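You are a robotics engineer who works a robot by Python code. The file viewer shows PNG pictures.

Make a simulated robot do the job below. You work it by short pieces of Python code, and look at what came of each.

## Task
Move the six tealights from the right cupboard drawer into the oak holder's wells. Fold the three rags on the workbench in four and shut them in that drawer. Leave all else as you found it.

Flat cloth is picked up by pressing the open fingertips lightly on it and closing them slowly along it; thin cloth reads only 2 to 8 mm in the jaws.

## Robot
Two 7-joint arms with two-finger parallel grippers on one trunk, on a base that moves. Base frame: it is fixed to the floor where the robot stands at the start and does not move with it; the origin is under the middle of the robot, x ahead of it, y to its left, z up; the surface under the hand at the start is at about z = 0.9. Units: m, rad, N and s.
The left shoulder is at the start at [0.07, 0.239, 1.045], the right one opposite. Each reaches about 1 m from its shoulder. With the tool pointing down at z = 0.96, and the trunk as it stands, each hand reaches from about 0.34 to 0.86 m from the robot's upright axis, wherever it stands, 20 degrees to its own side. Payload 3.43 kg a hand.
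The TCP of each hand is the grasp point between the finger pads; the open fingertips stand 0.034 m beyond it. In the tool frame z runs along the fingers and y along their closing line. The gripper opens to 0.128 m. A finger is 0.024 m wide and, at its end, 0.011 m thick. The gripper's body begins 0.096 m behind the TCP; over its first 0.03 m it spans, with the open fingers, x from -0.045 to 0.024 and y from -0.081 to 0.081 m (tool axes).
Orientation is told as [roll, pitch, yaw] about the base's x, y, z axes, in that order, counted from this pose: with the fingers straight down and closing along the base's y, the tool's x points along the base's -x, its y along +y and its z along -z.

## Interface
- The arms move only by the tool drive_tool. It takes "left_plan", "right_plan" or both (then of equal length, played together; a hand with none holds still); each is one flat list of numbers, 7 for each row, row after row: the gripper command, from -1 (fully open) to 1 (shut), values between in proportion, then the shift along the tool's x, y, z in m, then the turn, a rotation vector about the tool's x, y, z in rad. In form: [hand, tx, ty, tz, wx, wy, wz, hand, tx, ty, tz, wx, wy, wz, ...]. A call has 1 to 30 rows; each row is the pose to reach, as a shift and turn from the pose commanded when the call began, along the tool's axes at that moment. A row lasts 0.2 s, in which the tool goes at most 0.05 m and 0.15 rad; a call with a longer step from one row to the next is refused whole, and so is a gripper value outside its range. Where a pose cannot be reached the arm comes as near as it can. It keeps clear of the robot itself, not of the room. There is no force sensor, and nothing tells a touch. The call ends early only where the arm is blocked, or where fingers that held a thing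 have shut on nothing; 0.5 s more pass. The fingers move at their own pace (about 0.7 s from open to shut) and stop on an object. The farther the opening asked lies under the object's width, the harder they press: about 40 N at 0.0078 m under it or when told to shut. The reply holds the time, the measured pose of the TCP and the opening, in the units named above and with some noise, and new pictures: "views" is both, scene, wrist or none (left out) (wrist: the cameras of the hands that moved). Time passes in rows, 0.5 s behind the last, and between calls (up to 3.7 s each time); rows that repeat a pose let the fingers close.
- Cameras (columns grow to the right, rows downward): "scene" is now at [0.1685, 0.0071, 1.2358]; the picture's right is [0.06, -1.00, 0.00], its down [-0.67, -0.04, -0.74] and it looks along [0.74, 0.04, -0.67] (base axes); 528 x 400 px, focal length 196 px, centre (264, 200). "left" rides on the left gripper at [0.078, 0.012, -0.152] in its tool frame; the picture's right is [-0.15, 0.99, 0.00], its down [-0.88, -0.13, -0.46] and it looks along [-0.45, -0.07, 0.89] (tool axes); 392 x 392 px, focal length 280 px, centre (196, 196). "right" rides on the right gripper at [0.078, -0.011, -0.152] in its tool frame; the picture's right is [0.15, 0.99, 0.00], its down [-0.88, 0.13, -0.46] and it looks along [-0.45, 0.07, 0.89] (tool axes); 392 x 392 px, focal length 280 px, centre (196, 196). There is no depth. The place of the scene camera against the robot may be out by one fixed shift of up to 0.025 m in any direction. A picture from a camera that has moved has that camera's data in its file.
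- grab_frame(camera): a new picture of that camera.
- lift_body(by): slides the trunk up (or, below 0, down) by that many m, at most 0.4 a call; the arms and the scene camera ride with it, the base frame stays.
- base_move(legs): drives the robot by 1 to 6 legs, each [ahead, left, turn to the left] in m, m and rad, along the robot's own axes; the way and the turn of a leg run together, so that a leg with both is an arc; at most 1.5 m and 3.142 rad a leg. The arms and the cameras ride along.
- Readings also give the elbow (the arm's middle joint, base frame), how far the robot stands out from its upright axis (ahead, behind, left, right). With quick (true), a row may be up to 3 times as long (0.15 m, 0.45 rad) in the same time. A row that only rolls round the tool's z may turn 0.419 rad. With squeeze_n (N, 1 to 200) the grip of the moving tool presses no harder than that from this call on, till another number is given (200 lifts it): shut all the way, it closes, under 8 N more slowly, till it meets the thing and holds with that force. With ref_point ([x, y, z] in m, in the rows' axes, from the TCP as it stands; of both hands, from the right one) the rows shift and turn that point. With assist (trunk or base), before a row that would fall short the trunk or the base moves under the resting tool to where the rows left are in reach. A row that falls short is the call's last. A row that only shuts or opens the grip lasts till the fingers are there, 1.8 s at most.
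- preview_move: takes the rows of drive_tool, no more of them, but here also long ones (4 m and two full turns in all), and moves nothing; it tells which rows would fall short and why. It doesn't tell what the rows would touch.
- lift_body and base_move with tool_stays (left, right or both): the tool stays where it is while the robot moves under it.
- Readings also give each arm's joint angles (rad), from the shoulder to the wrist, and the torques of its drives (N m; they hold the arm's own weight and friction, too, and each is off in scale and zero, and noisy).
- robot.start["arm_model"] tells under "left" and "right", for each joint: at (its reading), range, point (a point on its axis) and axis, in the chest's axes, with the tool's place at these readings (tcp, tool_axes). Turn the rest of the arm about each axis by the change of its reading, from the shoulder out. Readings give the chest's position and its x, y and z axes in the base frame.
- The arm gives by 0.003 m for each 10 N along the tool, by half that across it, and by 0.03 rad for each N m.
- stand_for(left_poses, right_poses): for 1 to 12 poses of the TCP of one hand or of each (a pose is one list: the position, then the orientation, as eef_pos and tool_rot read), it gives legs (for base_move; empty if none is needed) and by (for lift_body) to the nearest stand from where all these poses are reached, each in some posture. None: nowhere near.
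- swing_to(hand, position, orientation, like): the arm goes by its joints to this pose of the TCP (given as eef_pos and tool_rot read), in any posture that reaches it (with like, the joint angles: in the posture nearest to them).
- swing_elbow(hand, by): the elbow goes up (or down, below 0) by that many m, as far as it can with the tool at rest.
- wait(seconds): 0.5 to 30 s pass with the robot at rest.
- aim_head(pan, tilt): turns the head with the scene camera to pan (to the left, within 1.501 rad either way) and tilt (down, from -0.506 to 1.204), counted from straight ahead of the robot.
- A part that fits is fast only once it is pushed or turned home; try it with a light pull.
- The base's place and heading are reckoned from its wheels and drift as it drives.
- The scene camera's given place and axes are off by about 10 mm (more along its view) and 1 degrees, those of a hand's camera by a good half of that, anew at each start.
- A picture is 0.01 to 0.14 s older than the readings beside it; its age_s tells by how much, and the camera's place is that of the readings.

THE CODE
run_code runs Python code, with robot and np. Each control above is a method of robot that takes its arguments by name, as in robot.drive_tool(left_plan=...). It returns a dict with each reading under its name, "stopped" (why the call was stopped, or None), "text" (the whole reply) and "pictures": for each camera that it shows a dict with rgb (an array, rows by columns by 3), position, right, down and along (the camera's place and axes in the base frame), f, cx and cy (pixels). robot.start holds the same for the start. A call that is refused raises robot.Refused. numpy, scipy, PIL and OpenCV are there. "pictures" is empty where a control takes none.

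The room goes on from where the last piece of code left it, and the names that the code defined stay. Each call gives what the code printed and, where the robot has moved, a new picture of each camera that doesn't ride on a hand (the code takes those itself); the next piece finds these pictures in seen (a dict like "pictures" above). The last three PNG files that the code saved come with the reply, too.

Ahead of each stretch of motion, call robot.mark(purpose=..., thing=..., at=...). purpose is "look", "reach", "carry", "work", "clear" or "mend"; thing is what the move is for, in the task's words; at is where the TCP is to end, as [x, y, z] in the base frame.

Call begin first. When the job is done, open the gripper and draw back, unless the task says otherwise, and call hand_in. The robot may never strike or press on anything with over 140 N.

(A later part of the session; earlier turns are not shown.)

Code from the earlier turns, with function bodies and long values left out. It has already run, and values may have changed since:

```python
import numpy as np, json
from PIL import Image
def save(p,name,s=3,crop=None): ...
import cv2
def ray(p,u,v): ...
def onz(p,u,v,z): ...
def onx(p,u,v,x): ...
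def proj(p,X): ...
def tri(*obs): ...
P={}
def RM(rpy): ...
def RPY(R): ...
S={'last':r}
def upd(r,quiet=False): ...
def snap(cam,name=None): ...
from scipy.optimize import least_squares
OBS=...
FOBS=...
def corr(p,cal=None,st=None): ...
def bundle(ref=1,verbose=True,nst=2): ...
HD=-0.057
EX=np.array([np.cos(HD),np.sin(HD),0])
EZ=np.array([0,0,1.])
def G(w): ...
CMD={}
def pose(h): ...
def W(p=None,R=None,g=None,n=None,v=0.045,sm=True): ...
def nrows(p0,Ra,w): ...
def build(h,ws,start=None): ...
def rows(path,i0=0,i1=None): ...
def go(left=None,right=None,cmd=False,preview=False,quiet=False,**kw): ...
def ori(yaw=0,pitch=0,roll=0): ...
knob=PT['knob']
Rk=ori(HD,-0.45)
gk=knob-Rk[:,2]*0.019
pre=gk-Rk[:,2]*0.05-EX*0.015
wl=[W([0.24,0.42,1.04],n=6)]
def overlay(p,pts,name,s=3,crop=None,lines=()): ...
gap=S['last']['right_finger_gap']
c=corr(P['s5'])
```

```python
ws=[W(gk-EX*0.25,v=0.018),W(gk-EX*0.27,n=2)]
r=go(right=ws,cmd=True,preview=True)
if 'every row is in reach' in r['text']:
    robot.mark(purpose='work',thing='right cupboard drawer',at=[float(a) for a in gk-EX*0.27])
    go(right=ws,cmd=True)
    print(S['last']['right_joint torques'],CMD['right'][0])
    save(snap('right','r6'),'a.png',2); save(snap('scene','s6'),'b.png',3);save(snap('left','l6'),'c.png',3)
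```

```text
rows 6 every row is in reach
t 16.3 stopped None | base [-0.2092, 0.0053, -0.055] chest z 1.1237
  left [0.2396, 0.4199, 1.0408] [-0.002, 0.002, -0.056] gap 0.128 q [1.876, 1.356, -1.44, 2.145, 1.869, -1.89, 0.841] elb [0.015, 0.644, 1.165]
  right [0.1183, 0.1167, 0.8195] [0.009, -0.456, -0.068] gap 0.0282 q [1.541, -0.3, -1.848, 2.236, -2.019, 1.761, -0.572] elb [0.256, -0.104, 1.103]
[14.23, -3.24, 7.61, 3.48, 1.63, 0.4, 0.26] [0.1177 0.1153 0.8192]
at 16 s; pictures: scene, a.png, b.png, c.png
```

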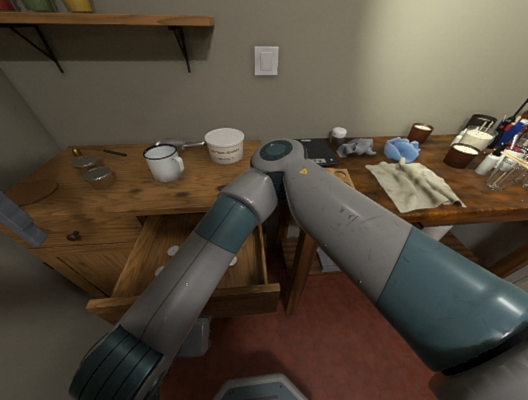

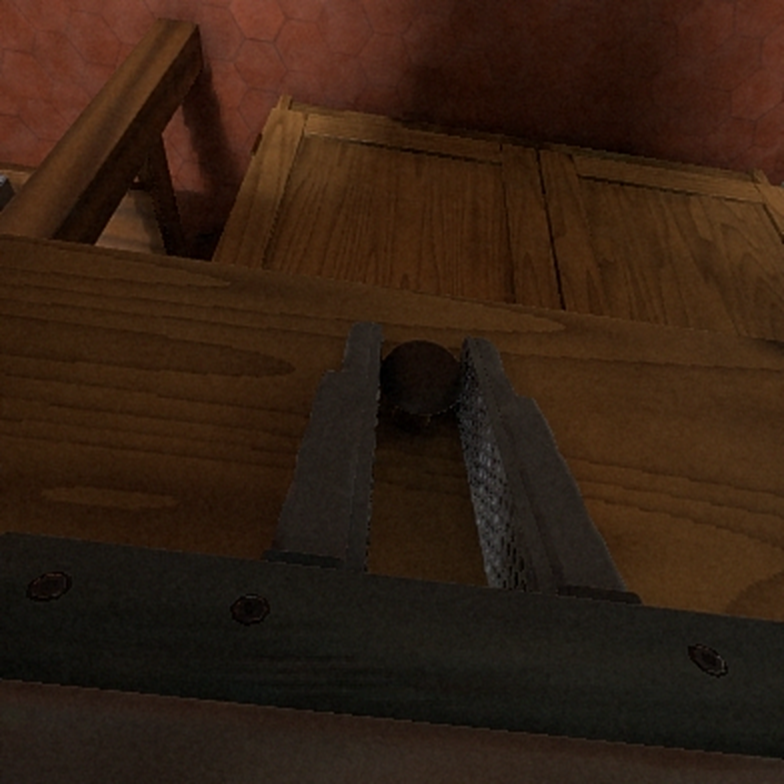

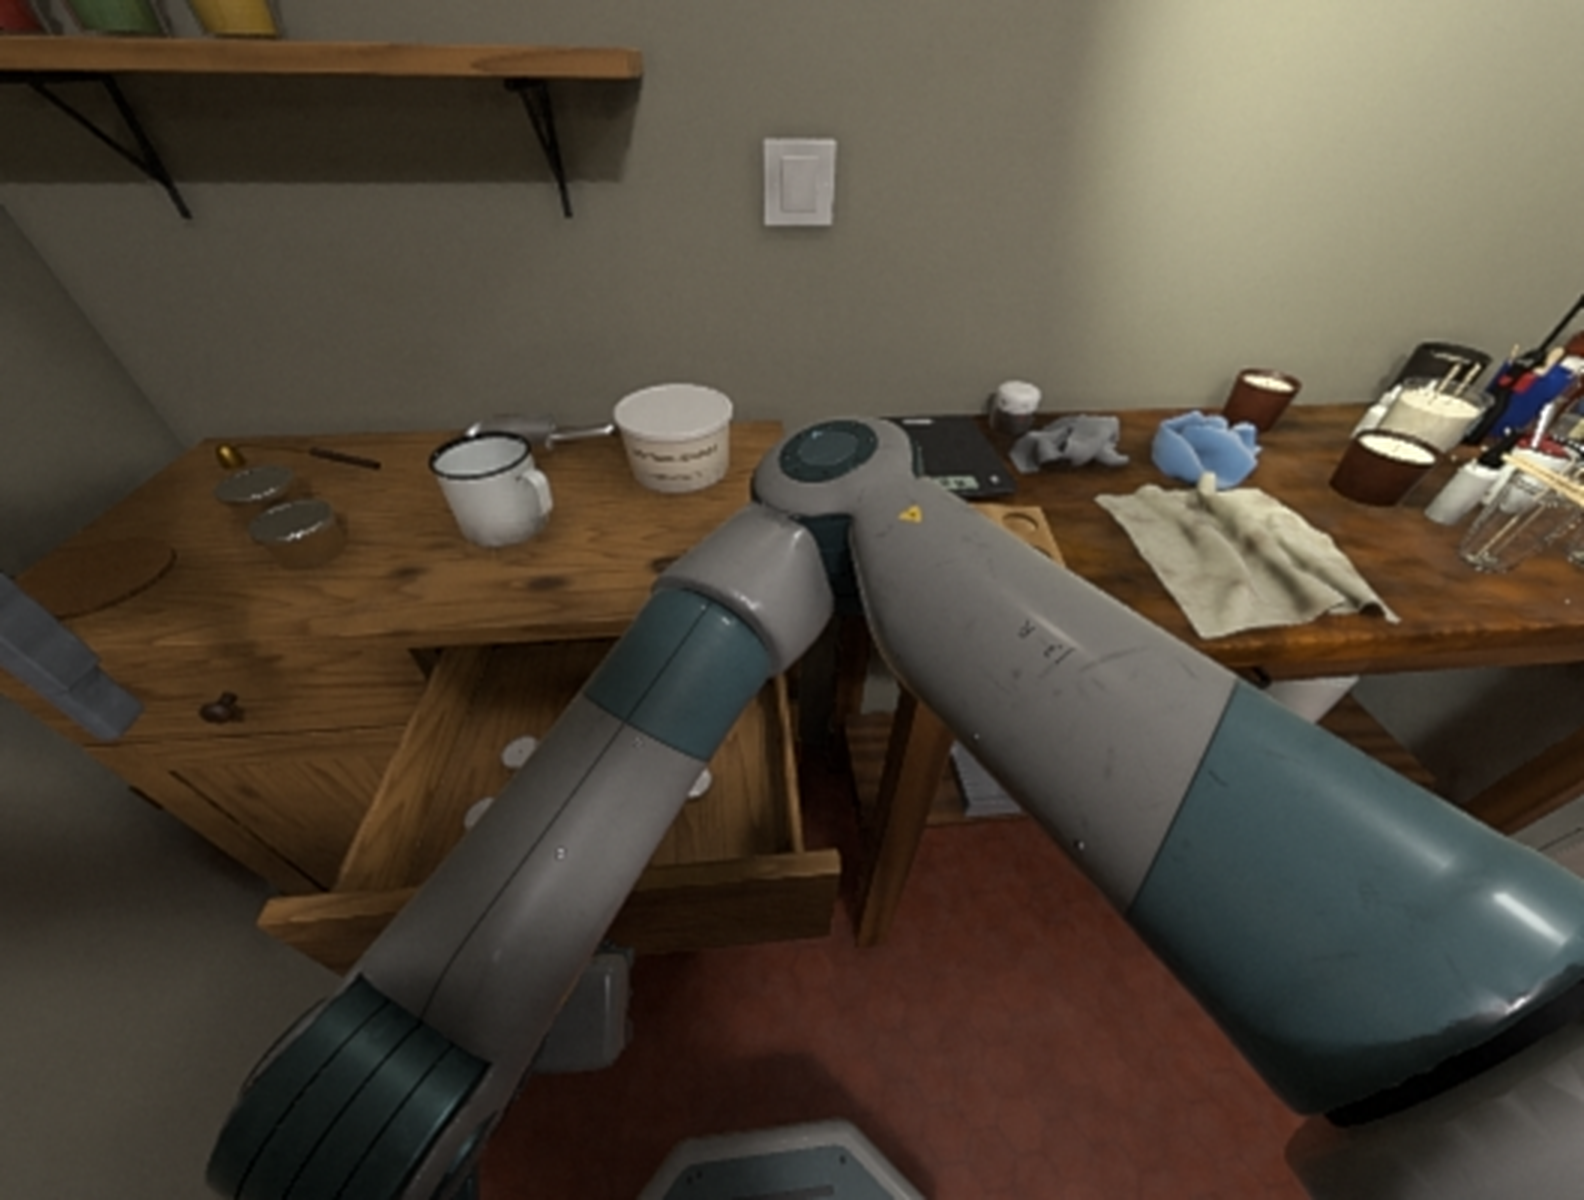

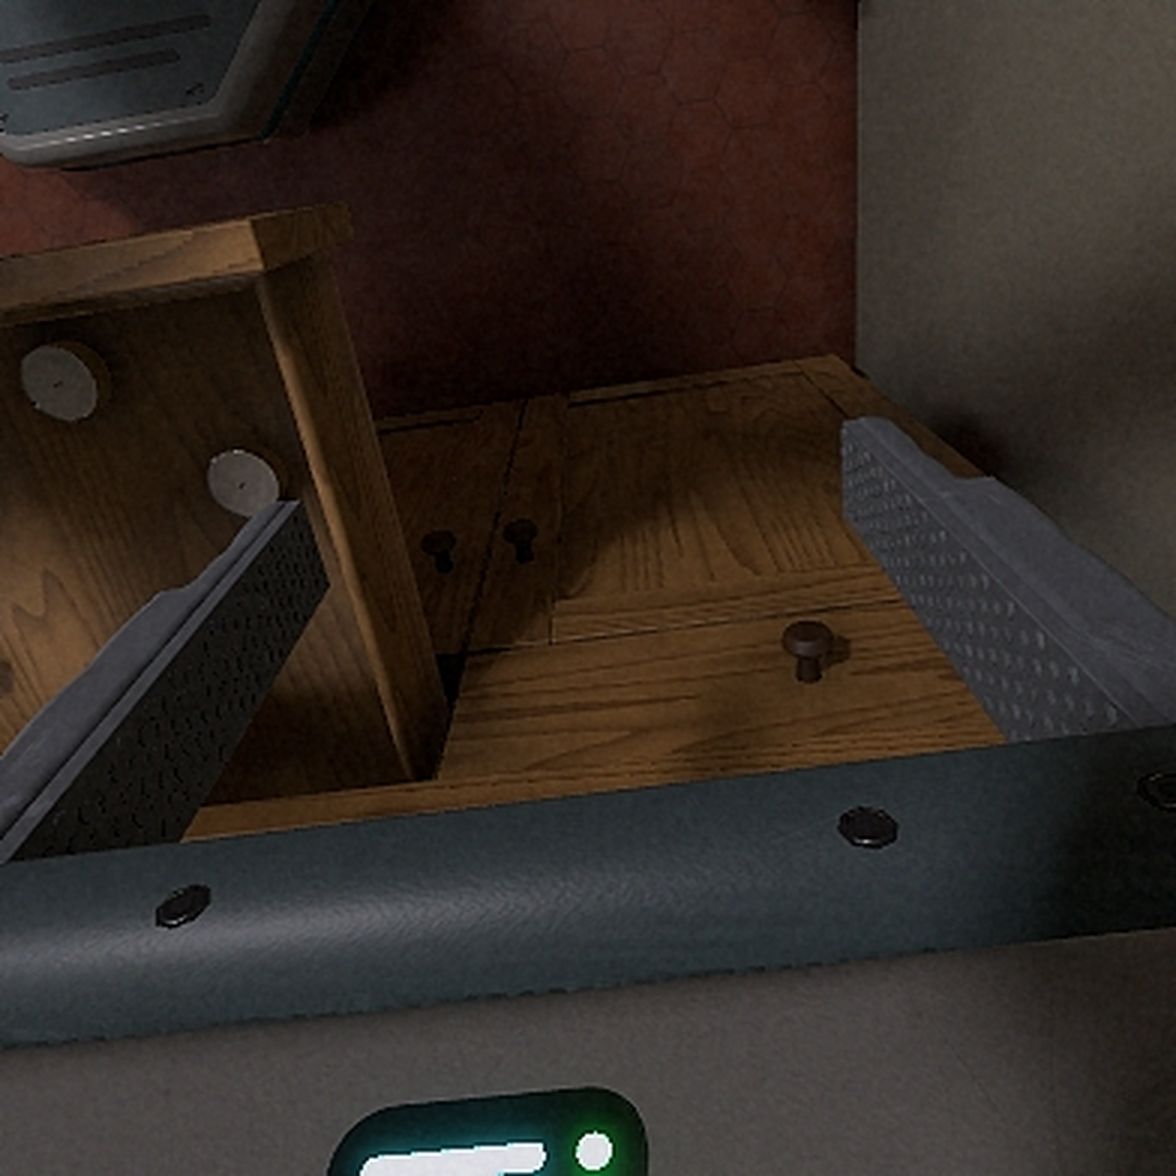

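```python
p0=CMD['right'][0]
robot.mark(purpose='reach',thing='first tealight',at=[0.27,0.03,0.94])
Rv=ori(HD)
go(right=[W(g=G(0.06),n=1),W(p0+[-0.006,0,0.10],ori(HD,-0.35),v=0.04),W([0.19,0.07,0.955],ori(HD,-0.15),G(0.07)),W([0.27,0.03,0.94],Rv,G(0.07),v=0.035)],cmd=True)
save(snap('right','r7'),'a.png',4); save(snap('scene','s7'),'b.png',3);snap('left','l7')
```

```text
t 19.1 stopped None | base [-0.2092, 0.0053, -0.055] chest z 1.1249
  left [0.239, 0.4194, 1.041] [-0.002, 0.002, -0.056] gap 0.128 q [1.897, 1.363, -1.466, 2.149, 1.868, -1.881, 0.838] elb [0.012, 0.645, 1.167]
  right [0.2695, 0.03, 0.9401] [0.0, 0.002, -0.052] gap 0.0704 q [1.621, 0.185, -1.48, 1.922, -1.491, 1.646, -1.403] elb [0.272, -0.309, 1.15]
at 19 s; pictures: scene, a.png, b.png
```

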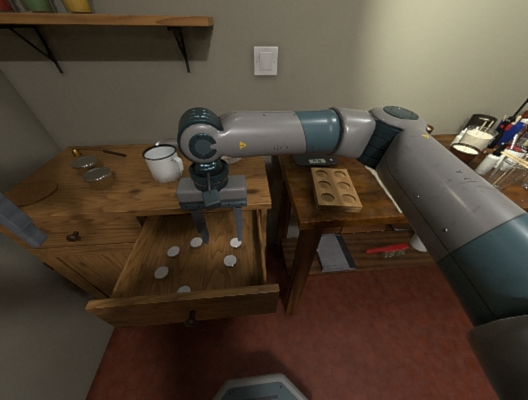

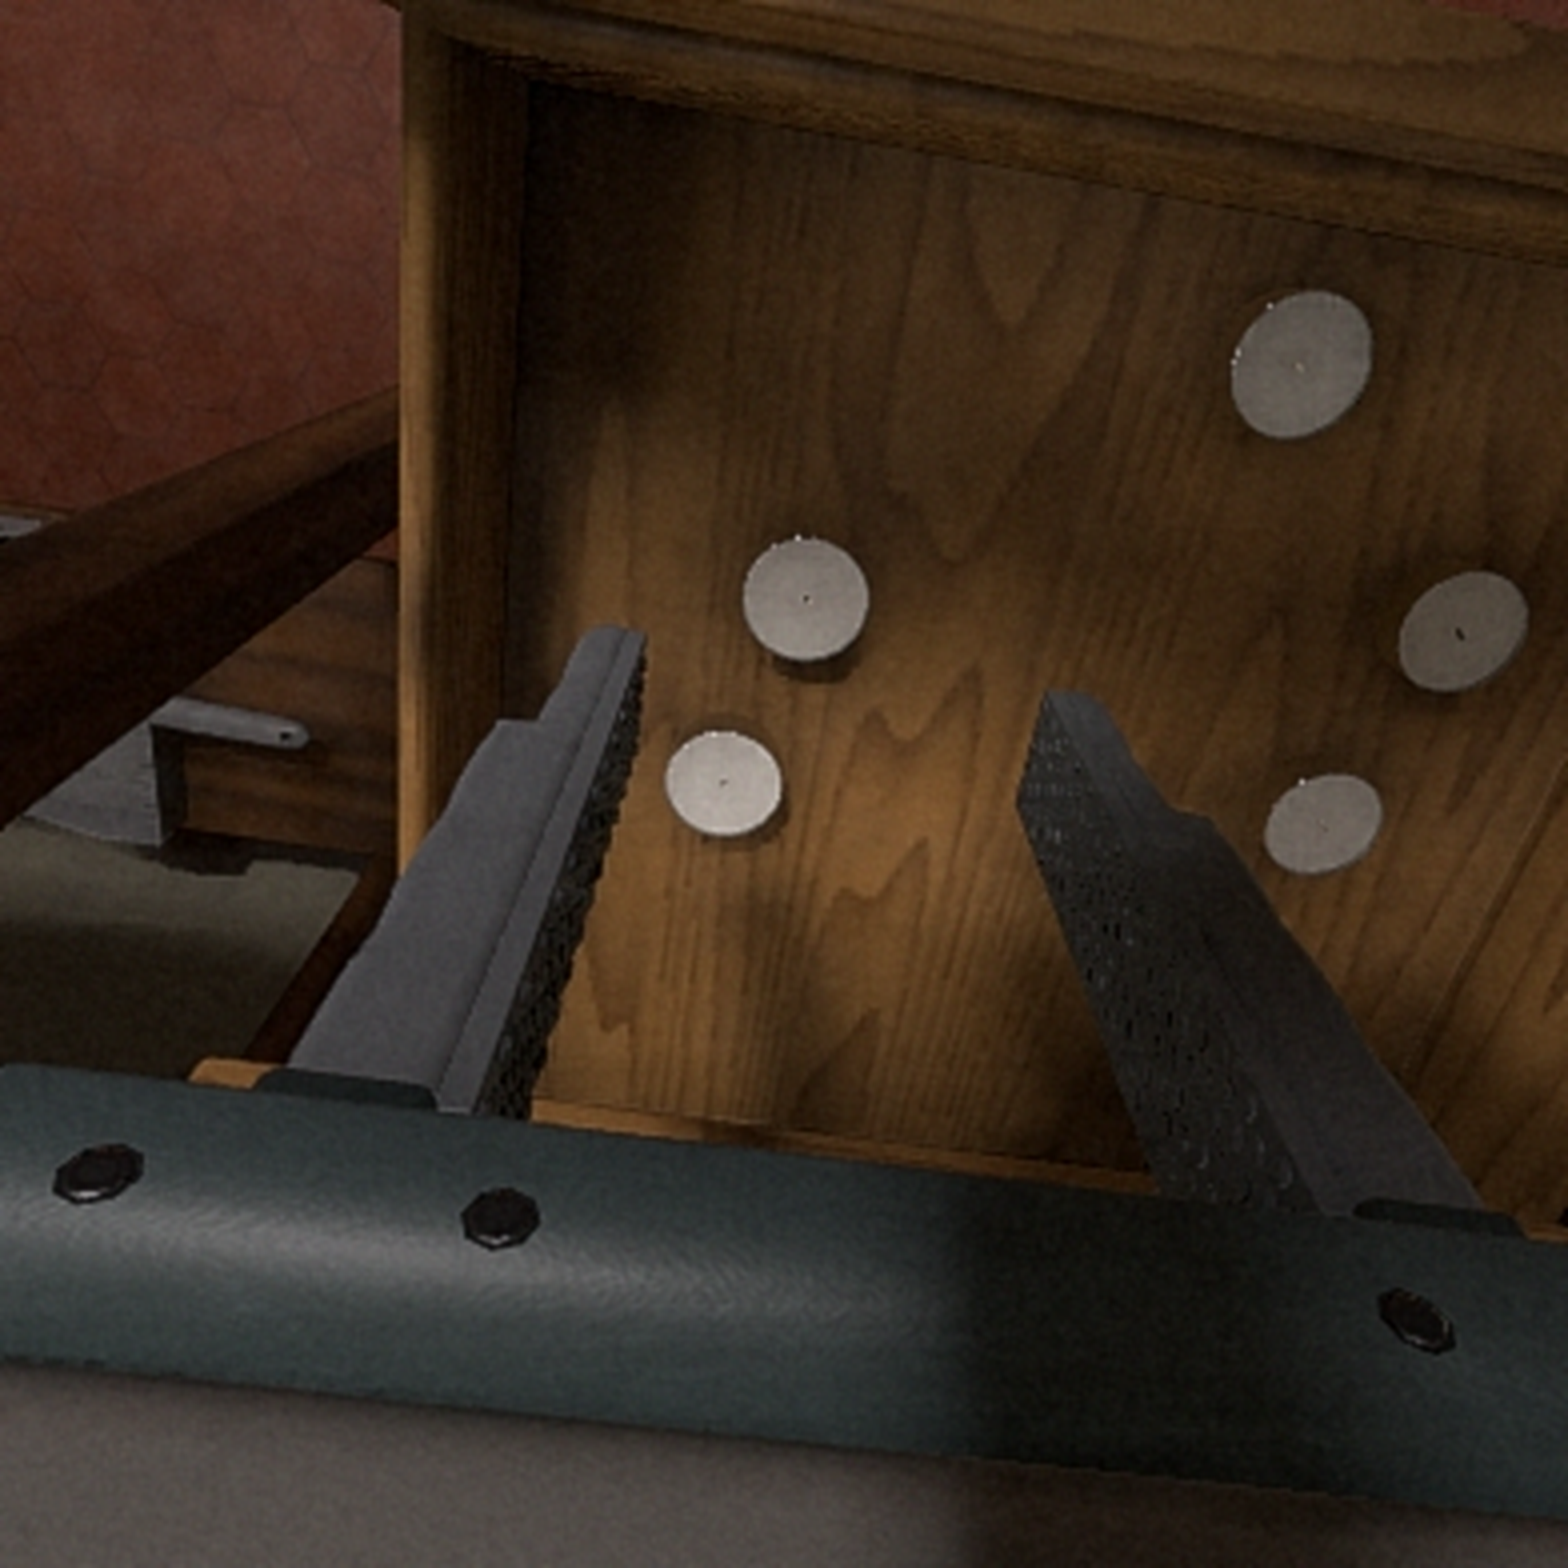

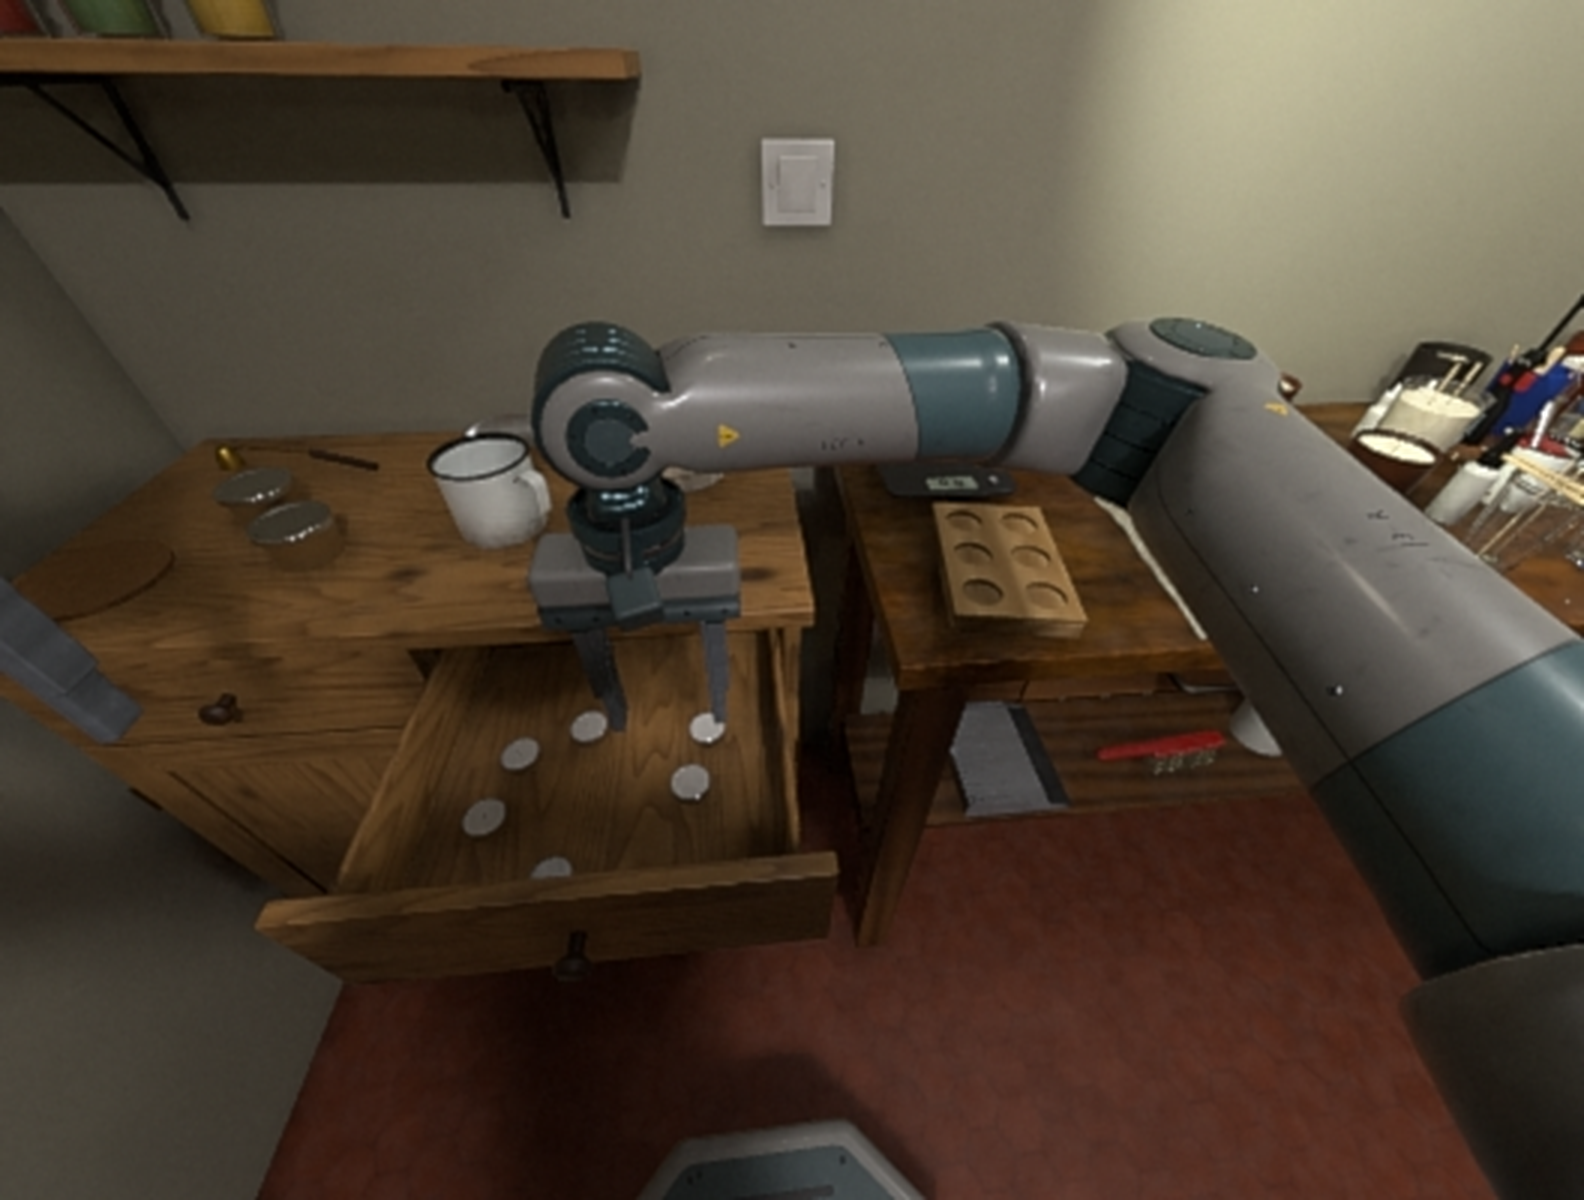

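```python
def blob(p,u,v,r):
    im=np.asarray(p['rgb']).astype(np.float32);s=4
    x0,y0=max(int(u-r),0),max(int(v-r),0)
    b=cv2.resize(im[y0:int(v+r)+1,x0:int(u+r)+1,2],None,fx=s,fy=s,interpolation=cv2.INTER_CUBIC)
    cy,cx=int((v-y0)*s),int((u-x0)*s)
    hi=np.median(b[max(cy-8,0):cy+8,max(cx-8,0):cx+8]);lo=np.percentile(b,20)
    m=(b>(hi+lo)/2).astype(np.uint8);m=cv2.morphologyEx(m,cv2.MORPH_OPEN,np.ones((3,3),np.uint8))
    cs,_=cv2.findContours(m,cv2.RETR_EXTERNAL,cv2.CHAIN_APPROX_NONE)
    c=max(cs,key=lambda c:cv2.pointPolygonTest(c,(float(cx),float(cy)),True))[:,0]
    return (c+0.5)/s+[x0,y0]
def circ(p,c,z):
    cp=corr(p);X=np.array([onz(cp,u,v,z) for u,v in c])[:,:2]
    o=least_squares(lambda x:np.linalg.norm(X-x[:2],axis=1)-x[2],[*X.mean(0),0.019],loss='soft_l1',f_scale=0.0005)
    return o.x
TL={'A':[('r7',806/4,598/4,24),('s7',690/3,781/3,10)],'B':[('r7',724/4,783/4,22),('s7',705/3,729/3,8)],
'C':[('r7',1301/4,365/4,26),('l7',60/3,382/3,20)],'D':[('r7',1463/4,631/4,24),('s7',519/3,753/3,10)],
'E':[('r7',1324/4,823/4,22),('s7',589/3,726/3,9)],'F':[('l7',242/3,483/3,17),('s7',484/3,817/3,11)]}
for n,os_ in TL.items():
    ob=[]
    for k,u,v,rr in os_:
        c=blob(P[k],u,v,rr);x=circ(P[k],c,0.773);uv=proj(corr(P[k]),[x[0],x[1],0.773]);ob.append((k,*uv));print(n,k,x,uv-[u,v])
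    OBS['L_'+n]=ob
OBS['knob'].append(('r3',620/3,526/3));OBS['dkR'].append(('r3',1018/3,244/3));OBS['dkR'].append(('l7',439/3,545/3));OBS['dkL'].append(('l7',521/3,533/3))
FOBS+=[('r7','right',(0.012,-0.0352,0.034),645/4,632/4),('r7','right',(0.012,0.0352,0.034),1046/4,694/4),('r7','right',(-0.012,0.0352,0.034),1017/4,800/4),('s7','right',(0.012,0.0407,0.034),617/3,730/3)]
PT,ST=bundle()
save(P['s7'],'a.png',20,(300,160,370,215))
```

```text
A r7 [0.2894 0.0269 0.0183] [-0.1534  0.7062]
A s7 [0.2876 0.027  0.019 ] [ 0.1487 -0.0124]
B r7 [0.3522 0.0071 0.0183] [-0.0883  0.4   ]
B s7 [0.3506 0.0073 0.0182] [ 0.6523 -0.5679]
C r7 [0.2125 0.1517 0.0183] [-0.0258  0.4268]
C l7 [0.2137 0.1588 0.0179] [0.3683 0.3514]
D r7 [0.2806 0.2212 0.0182] [-0.2426  0.469 ]
D s7 [0.3462 0.202  0.0182] [0.4669 0.1463]
E r7 [0.348  0.2006 0.0182] [-0.1844  0.554 ]
E s7 [0.3709 0.1339 0.0189] [0.211  0.0287]
F l7 [0.2878 0.2289 0.0223] [2.5045 3.2592]
F s7 [0.2786 0.2234 0.0188] [ 0.0874 -0.1722]
cost 65.34004780092285 n 215
{'scene': array([ 0.001 , -0.0032,  0.0125, -0.0121, -0.0109, -0.022 , -0.0115, -0.0009, -0.0008]), 'left': array([ 0.0016,  0.0028, -0.001 , -0.0061,  0.0062,  0.0002]), 'right': array([-0.0076, -0.005 , -0.0001,  0.0027, -0.0104, -0.003 ])} [[ 0.0014  0.0003 -0.0003]
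 [-0.     -0.      0.    ]] [-0.0007  0.      0.8964]
knob [0.3954 0.0992 0.8022]
dkR [0.407  0.2716 0.5979]
dkL [0.4103 0.3357 0.5988]
T_knot [ 0.4522 -0.0595  0.8965]
T_big [0.4821 0.0302 0.8964]
corner [ 0.3944 -0.1154  0.8901]
bcorner [ 0.3015 -0.1817  0.8936]
T_g1 [ 0.4245 -0.0851  0.8964]
T_g2 [0.43   0.1422 0.8965]
F_cb [ 0.4294 -0.107   0.0003]
F_leg [ 0.339  -0.227   0.0002]
gap [0.4305 0.302  0.8519]
H_nr [ 0.3107 -0.3617  0.9224]
H_fr [ 0.4997 -0.4069  0.9214]
L_A [0.2914 0.0272 0.7667]
L_B [0.3555 0.007  0.7665]
L_C [0.2134 0.1547 0.7664]
L_D [0.241  0.1316 0.9112]
L_E [0.2495 0.0854 0.9699]
L_F [0.288  0.2266 0.7676]
[('T_knot', 's1', array([ 1.3, -0.1])), ('T_big', 's1', array([0.3, 1.3])), ('corner', 's1', array([-2., -2.])), ('bcorner', 's1', array([-1.6,  1.1])), ('gap', 's2', array([0.8, 1.3])), ('L_D', 's7', array([5.5, 1.3])), ('L_E', 's7', array([ -2.4, -10.7])), ('L_F', 's7', array([ 0.1, -1.8])), ('fing', 's0', array([-1.6, -0.1]))]
at 19 s; pictures: a.png
```

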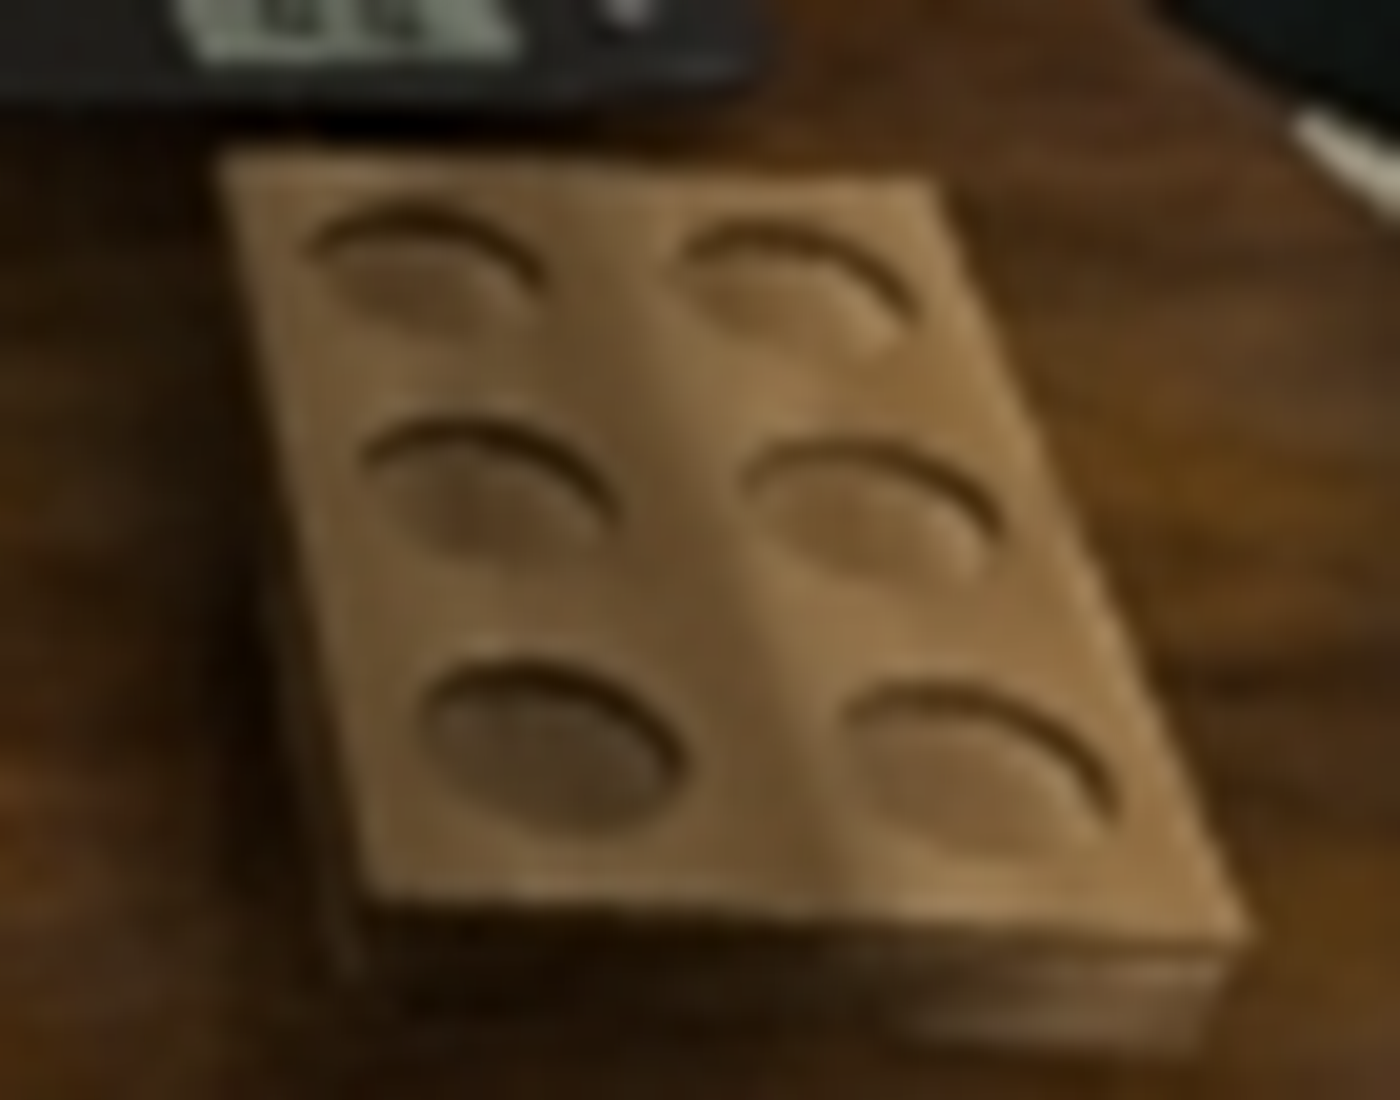

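```python
d,e,f=OBS['L_D'],OBS['L_E'],OBS['L_F']
OBS['L_F']=[d[0],f[1],('l7',242.5/3,483.5/3)];OBS['L_D']=[e[0],d[1]];Es=e[1];del OBS['L_E']
PT,ST=bundle(verbose=False)
for n in 'ABCDF':print(n,PT['L_'+n])
ZT=np.mean([PT['L_'+n][2] for n in 'ABCDF']);PT['L_E']=onz(corr(P['s7']),Es[1],Es[2],ZT);print(ZT,PT['L_E'])
def ring(c,r,n=24): return [np.array(c)+[r*np.cos(a),r*np.sin(a),0] for a in np.linspace(0,2*np.pi,n+1)]
def ortho(p,z,x0,x1,y0,y1,res=0.001):
    c=corr(p);xs=np.arange(x1,x0,-res)-res/2;ys=np.arange(y1,y0,-res)-res/2
    Y,X=np.meshgrid(ys,xs);uv=proj(c,np.stack([X.ravel(),Y.ravel(),np.full(X.size,z)],1))-0.5
    return cv2.remap(np.asarray(p['rgb']).astype(np.uint8),uv[:,0].reshape(X.shape).astype(np.float32),uv[:,1].reshape(X.shape).astype(np.float32),cv2.INTER_CUBIC)
def hp(a,s1=1.0,s2=6):
    a=a.astype(np.float32).mean(2);return cv2.GaussianBlur(a,(0,0),s1)-cv2.GaussianBlur(a,(0,0),s2)
for z in np.arange(0.742,0.762,0.002):
    a=hp(ortho(P['r7'],z,0.235,0.30,0.16,0.195));b=hp(ortho(P['l7'],z,0.235,0.30,0.16,0.195))
    print(round(z,3),np.corrcoef(a.ravel(),b.ravel())[0,1])
overlay(P['l7'],[],'a.png',10,(0,100,110,190),[ring(PT['L_'+n]+[0,0,dz],0.0186) for n in 'CF' for dz in(0,-0.016)])
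save(P['l7'],'b.png',10,(0,100,110,190))
im=[ortho(P[k],0.922,0.28,0.55,-0.45,-0.2,0.0004) for k in('s0','s7')]
Image.fromarray(np.hstack(im)).save('c.png')
```

```text
cost 38.40344793196256 n 213
{'scene': array([ 0.001 , -0.0032,  0.0126, -0.0122, -0.0111, -0.0221, -0.0115, -0.001 , -0.0008]), 'left': array([ 0.0016,  0.0028, -0.0011, -0.006 ,  0.0061,  0.    ]), 'right': array([-0.0075, -0.0049, -0.0002,  0.0029, -0.0105, -0.003 ])} [[ 0.0014  0.0004 -0.0004]
 [-0.     -0.      0.    ]] [-0.0007  0.      0.8964]
A [0.2915 0.0272 0.7664]
B [0.3557 0.007  0.766 ]
C [0.2134 0.1546 0.7665]
D [0.3522 0.2053 0.7648]
F [0.2825 0.2248 0.7676]
0.7662507874410778 [0.376  0.1355 0.7663]
0.742 0.07703164129247346
0.744 -0.019671978538536458
0.746 0.06153472660499155
0.748 0.31495993159126234
0.75 0.5780188391933164
0.752 0.5103518508531886
0.754 0.19624926260820205
0.756 -0.0158924226708533
0.758 -0.09916929364314336
0.76 -0.11926393459954633
0.762 -0.0315896825131913
at 19 s; pictures: a.png, b.png, c.png
```

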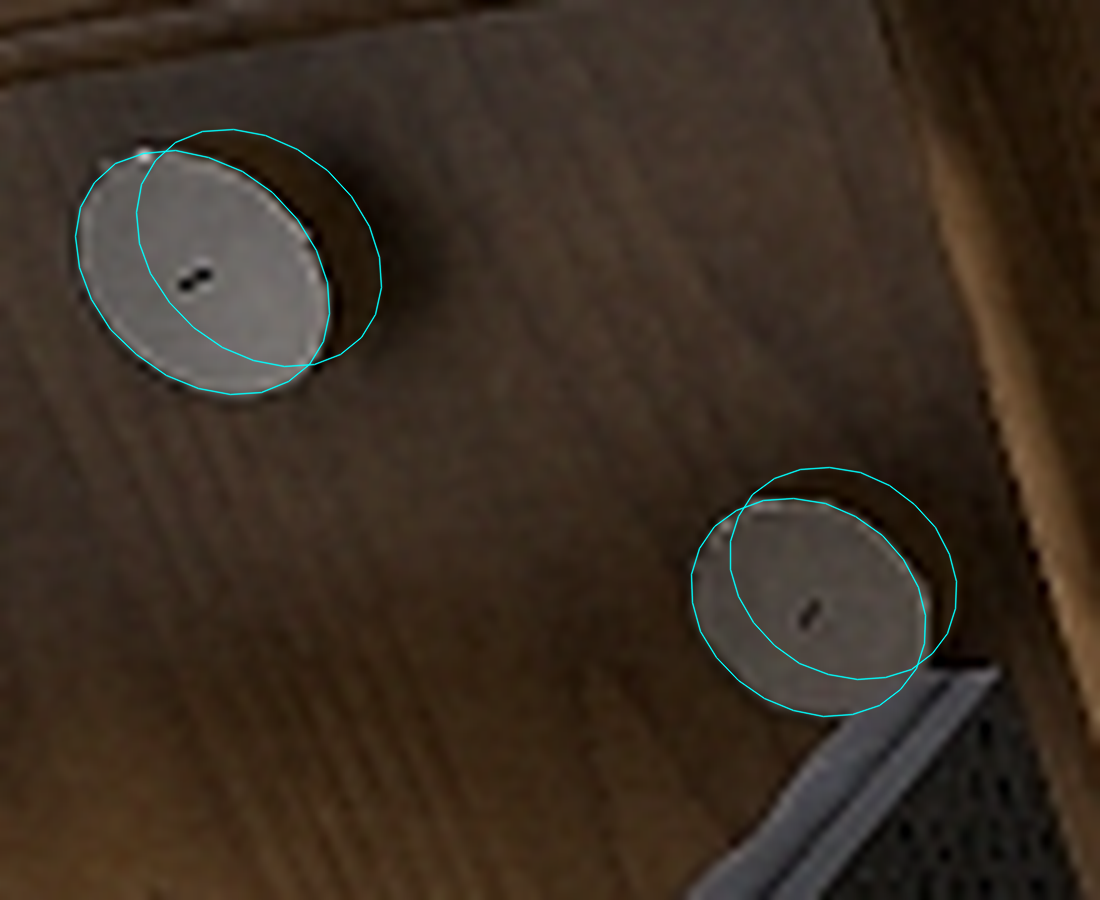

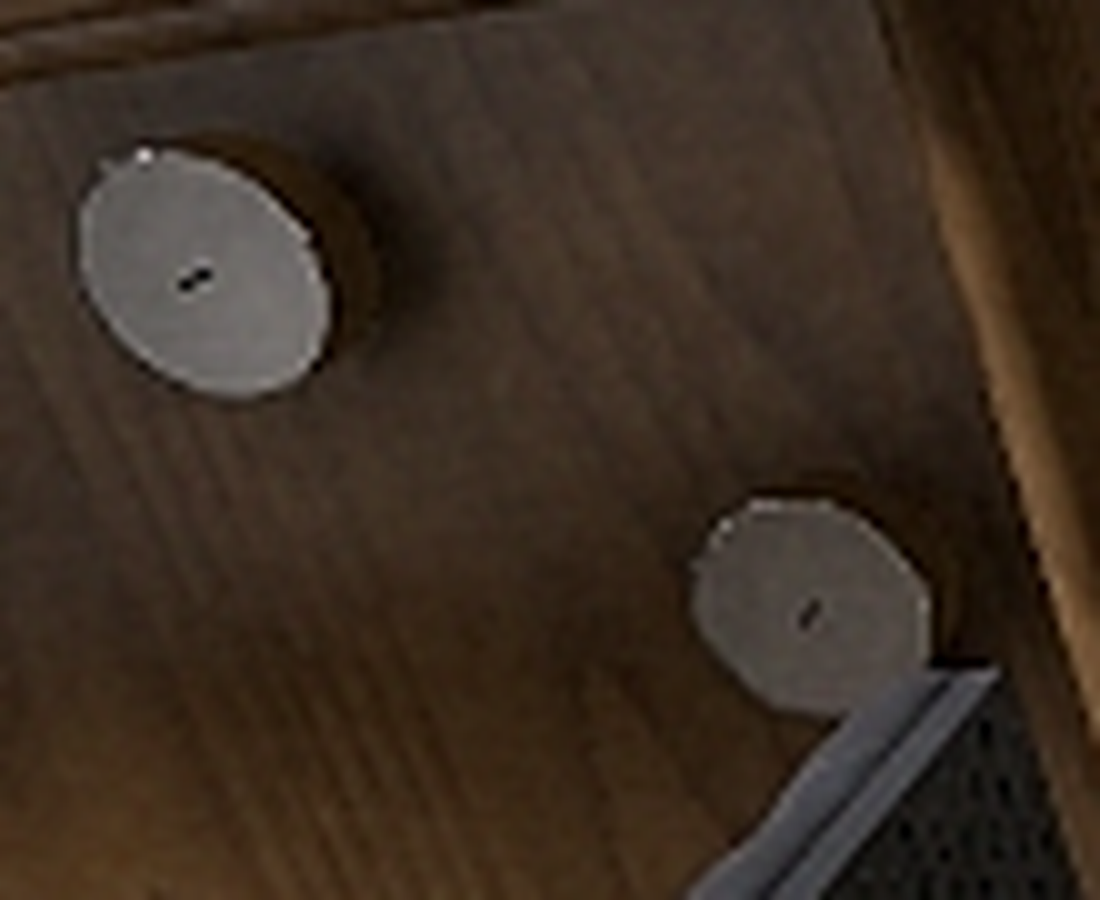

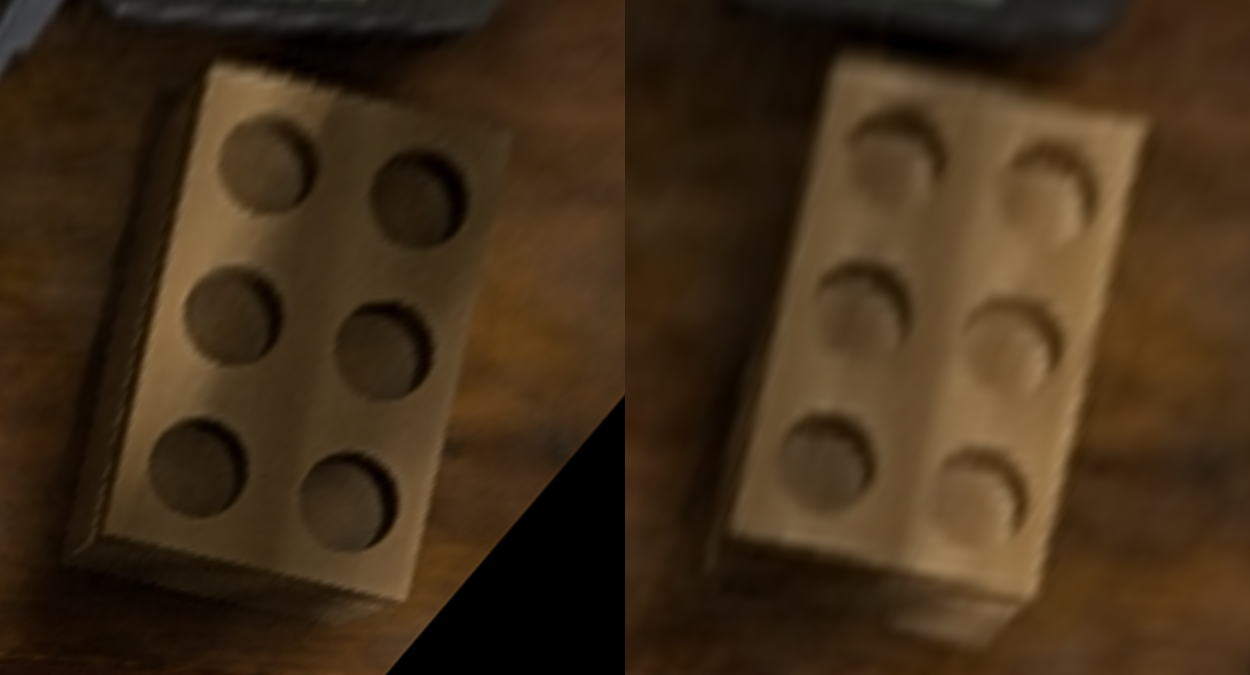

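```python
c=corr(P['r7']);print('floor front edge',onz(c,530/4,88/4,0.7508),onz(c,1560/4,265/4,0.7508),'right floor edge',onz(c,503/4,700/4,0.7508))
c=corr(P['l7']);print('left wall top',onz(c,258/3,285/3,0.84),onz(c,412/3,775/3,0.84))
WELL={1:[0.4855,-0.3075],2:[0.4715,-0.368],3:[0.4245,-0.2935],4:[0.4105,-0.354],5:[0.3635,-0.2795],6:[0.3497,-0.340]}
ZH=0.922;ZF=0.7508
def tcp_for(top,R,depth=0.0085):   # top: centre of the tealight's top; fingertips go 'depth' below it
    return np.array(top)-EZ*depth-R[:,2]*0.034
A=PT['L_A'].copy();A[2]=ZT
RA=ori(HD)
robot.mark(purpose='reach',thing='tealight 1',at=[float(a) for a in tcp_for(A,RA)])
go(right=[W(tcp_for(A,RA)+EZ*0.035,RA,G(0.058),v=0.04)])
p=snap('right','r8');uv=proj(corr(p),A);x=circ(p,blob(p,*uv,34),ZT);print(x,A)
overlay(p,[A],'a.png',3,lines=[ring(A,0.019)])
```

```text
floor front edge [ 0.1662 -0.057   0.7508] [0.1822 0.2238 0.7508] right floor edge [ 0.3394 -0.0678  0.7508]
left wall top [0.1849 0.299  0.84  ] [0.4375 0.2857 0.84  ]
t 20.2 stopped None | base [-0.2092, 0.0053, -0.055] chest z 1.125
  left [0.2394, 0.4191, 1.041] [-0.002, 0.002, -0.056] gap 0.128 q [1.897, 1.361, -1.466, 2.149, 1.868, -1.881, 0.838] elb [0.012, 0.645, 1.167]
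  right [0.2921, 0.0272, 0.8262] [-0.005, -0.005, -0.059] gap 0.0582 q [1.464, 0.19, -1.613, 1.859, -1.696, 1.545, -1.466] elb [0.27, -0.311, 1.078]
[0.2911 0.0271 0.0187] [0.2915 0.0272 0.7663]
at 20 s; pictures: scene, a.png
```

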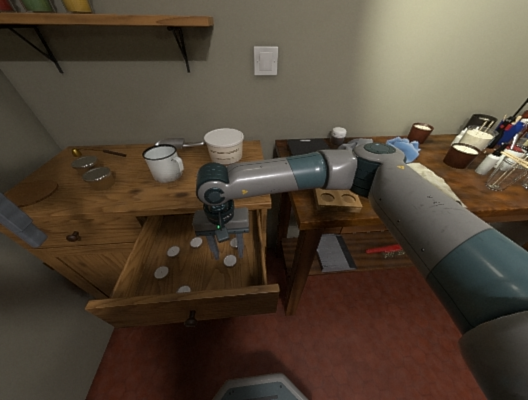

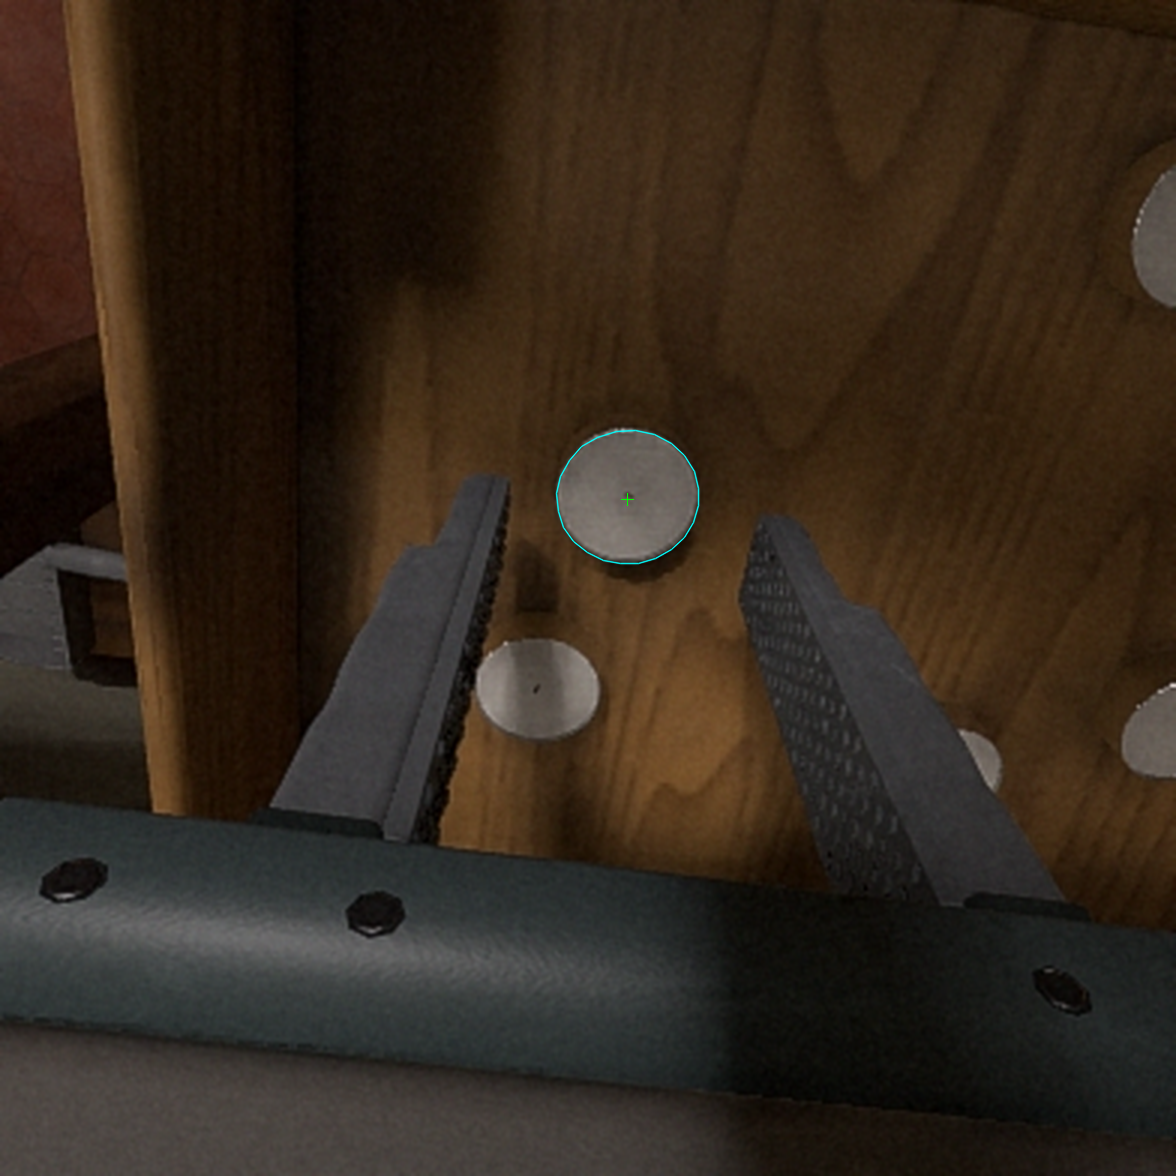

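```python
A[:2]=x[:2]
go(right=[W(tcp_for(A,RA),RA,G(0.054),v=0.02,sm=False),W(g=1,n=1)],squeeze_n=9)
p=snap('right','r9');uv=proj(corr(p),A);x=circ(p,blob(p,*uv,40),ZT);print(x,A)
overlay(p,[A],'a.png',2,lines=[ring(A,0.019)])
def inhand(p,top):
    s=p['state'];return RM(s['right_tool_rot']).T@(np.array(top)-s['right_eef_pos'])
off=inhand(p,[x[0],x[1],ZT]);print('off',off)
if 0.033<S['last']['right_finger_gap']<0.041:
    Rp=ori(-0.226);tgt=np.array([*WELL[2],ZH+0.016+0.025])-Rp@off
    robot.mark(purpose='carry',thing='tealight 1 to the oak holder',at=[float(a) for a in tgt-EZ*0.03])
    p0=pose('right')[0]
    go(right=[W([p0[0],p0[1],0.90]),W([p0[0]+0.01,p0[1]-0.06,0.975]),W([0.37,-0.17,1.005]),W(tgt+[-0.015,0.03,0.012],Rp),W(tgt,n=2)])
    p=snap('right','r10')
    overlay(p,[],'b.png',4,lines=[ring([*WELL[i],ZH],0.02) for i in WELL])
    save(p,'c.png',4);snap('scene','s10')
```

```text
t 22.6 stopped None | base [-0.2092, 0.0053, -0.055] chest z 1.1249
  left [0.2392, 0.4192, 1.041] [-0.002, 0.002, -0.056] gap 0.128 q [1.897, 1.361, -1.466, 2.149, 1.868, -1.881, 0.838] elb [0.012, 0.645, 1.167]
  right [0.2917, 0.0273, 0.7925] [0.007, 0.003, -0.058] gap 0.0368 q [1.414, 0.195, -1.644, 1.84, -1.747, 1.503, -1.484] elb [0.266, -0.313, 1.056]
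[0.2917 0.0278 0.0186] [0.2911 0.0271 0.7663]
off [-0.0001  0.0003  0.0263]
t 27.1 stopped None | base [-0.2092, 0.0053, -0.055] chest z 1.1242
  left [0.2392, 0.4187, 1.0412] [-0.002, 0.002, -0.056] gap 0.128 q [1.897, 1.363, -1.466, 2.147, 1.868, -1.883, 0.834] elb [0.011, 0.646, 1.166]
  right [0.4699, -0.3687, 0.9897] [0.002, -0.002, -0.23] gap 0.0368 q [1.667, 0.738, -1.449, 1.361, -1.541, 1.763, -2.339] elb [0.17, -0.521, 1.161]
at 27 s; pictures: scene, a.png, b.png, c.png
```

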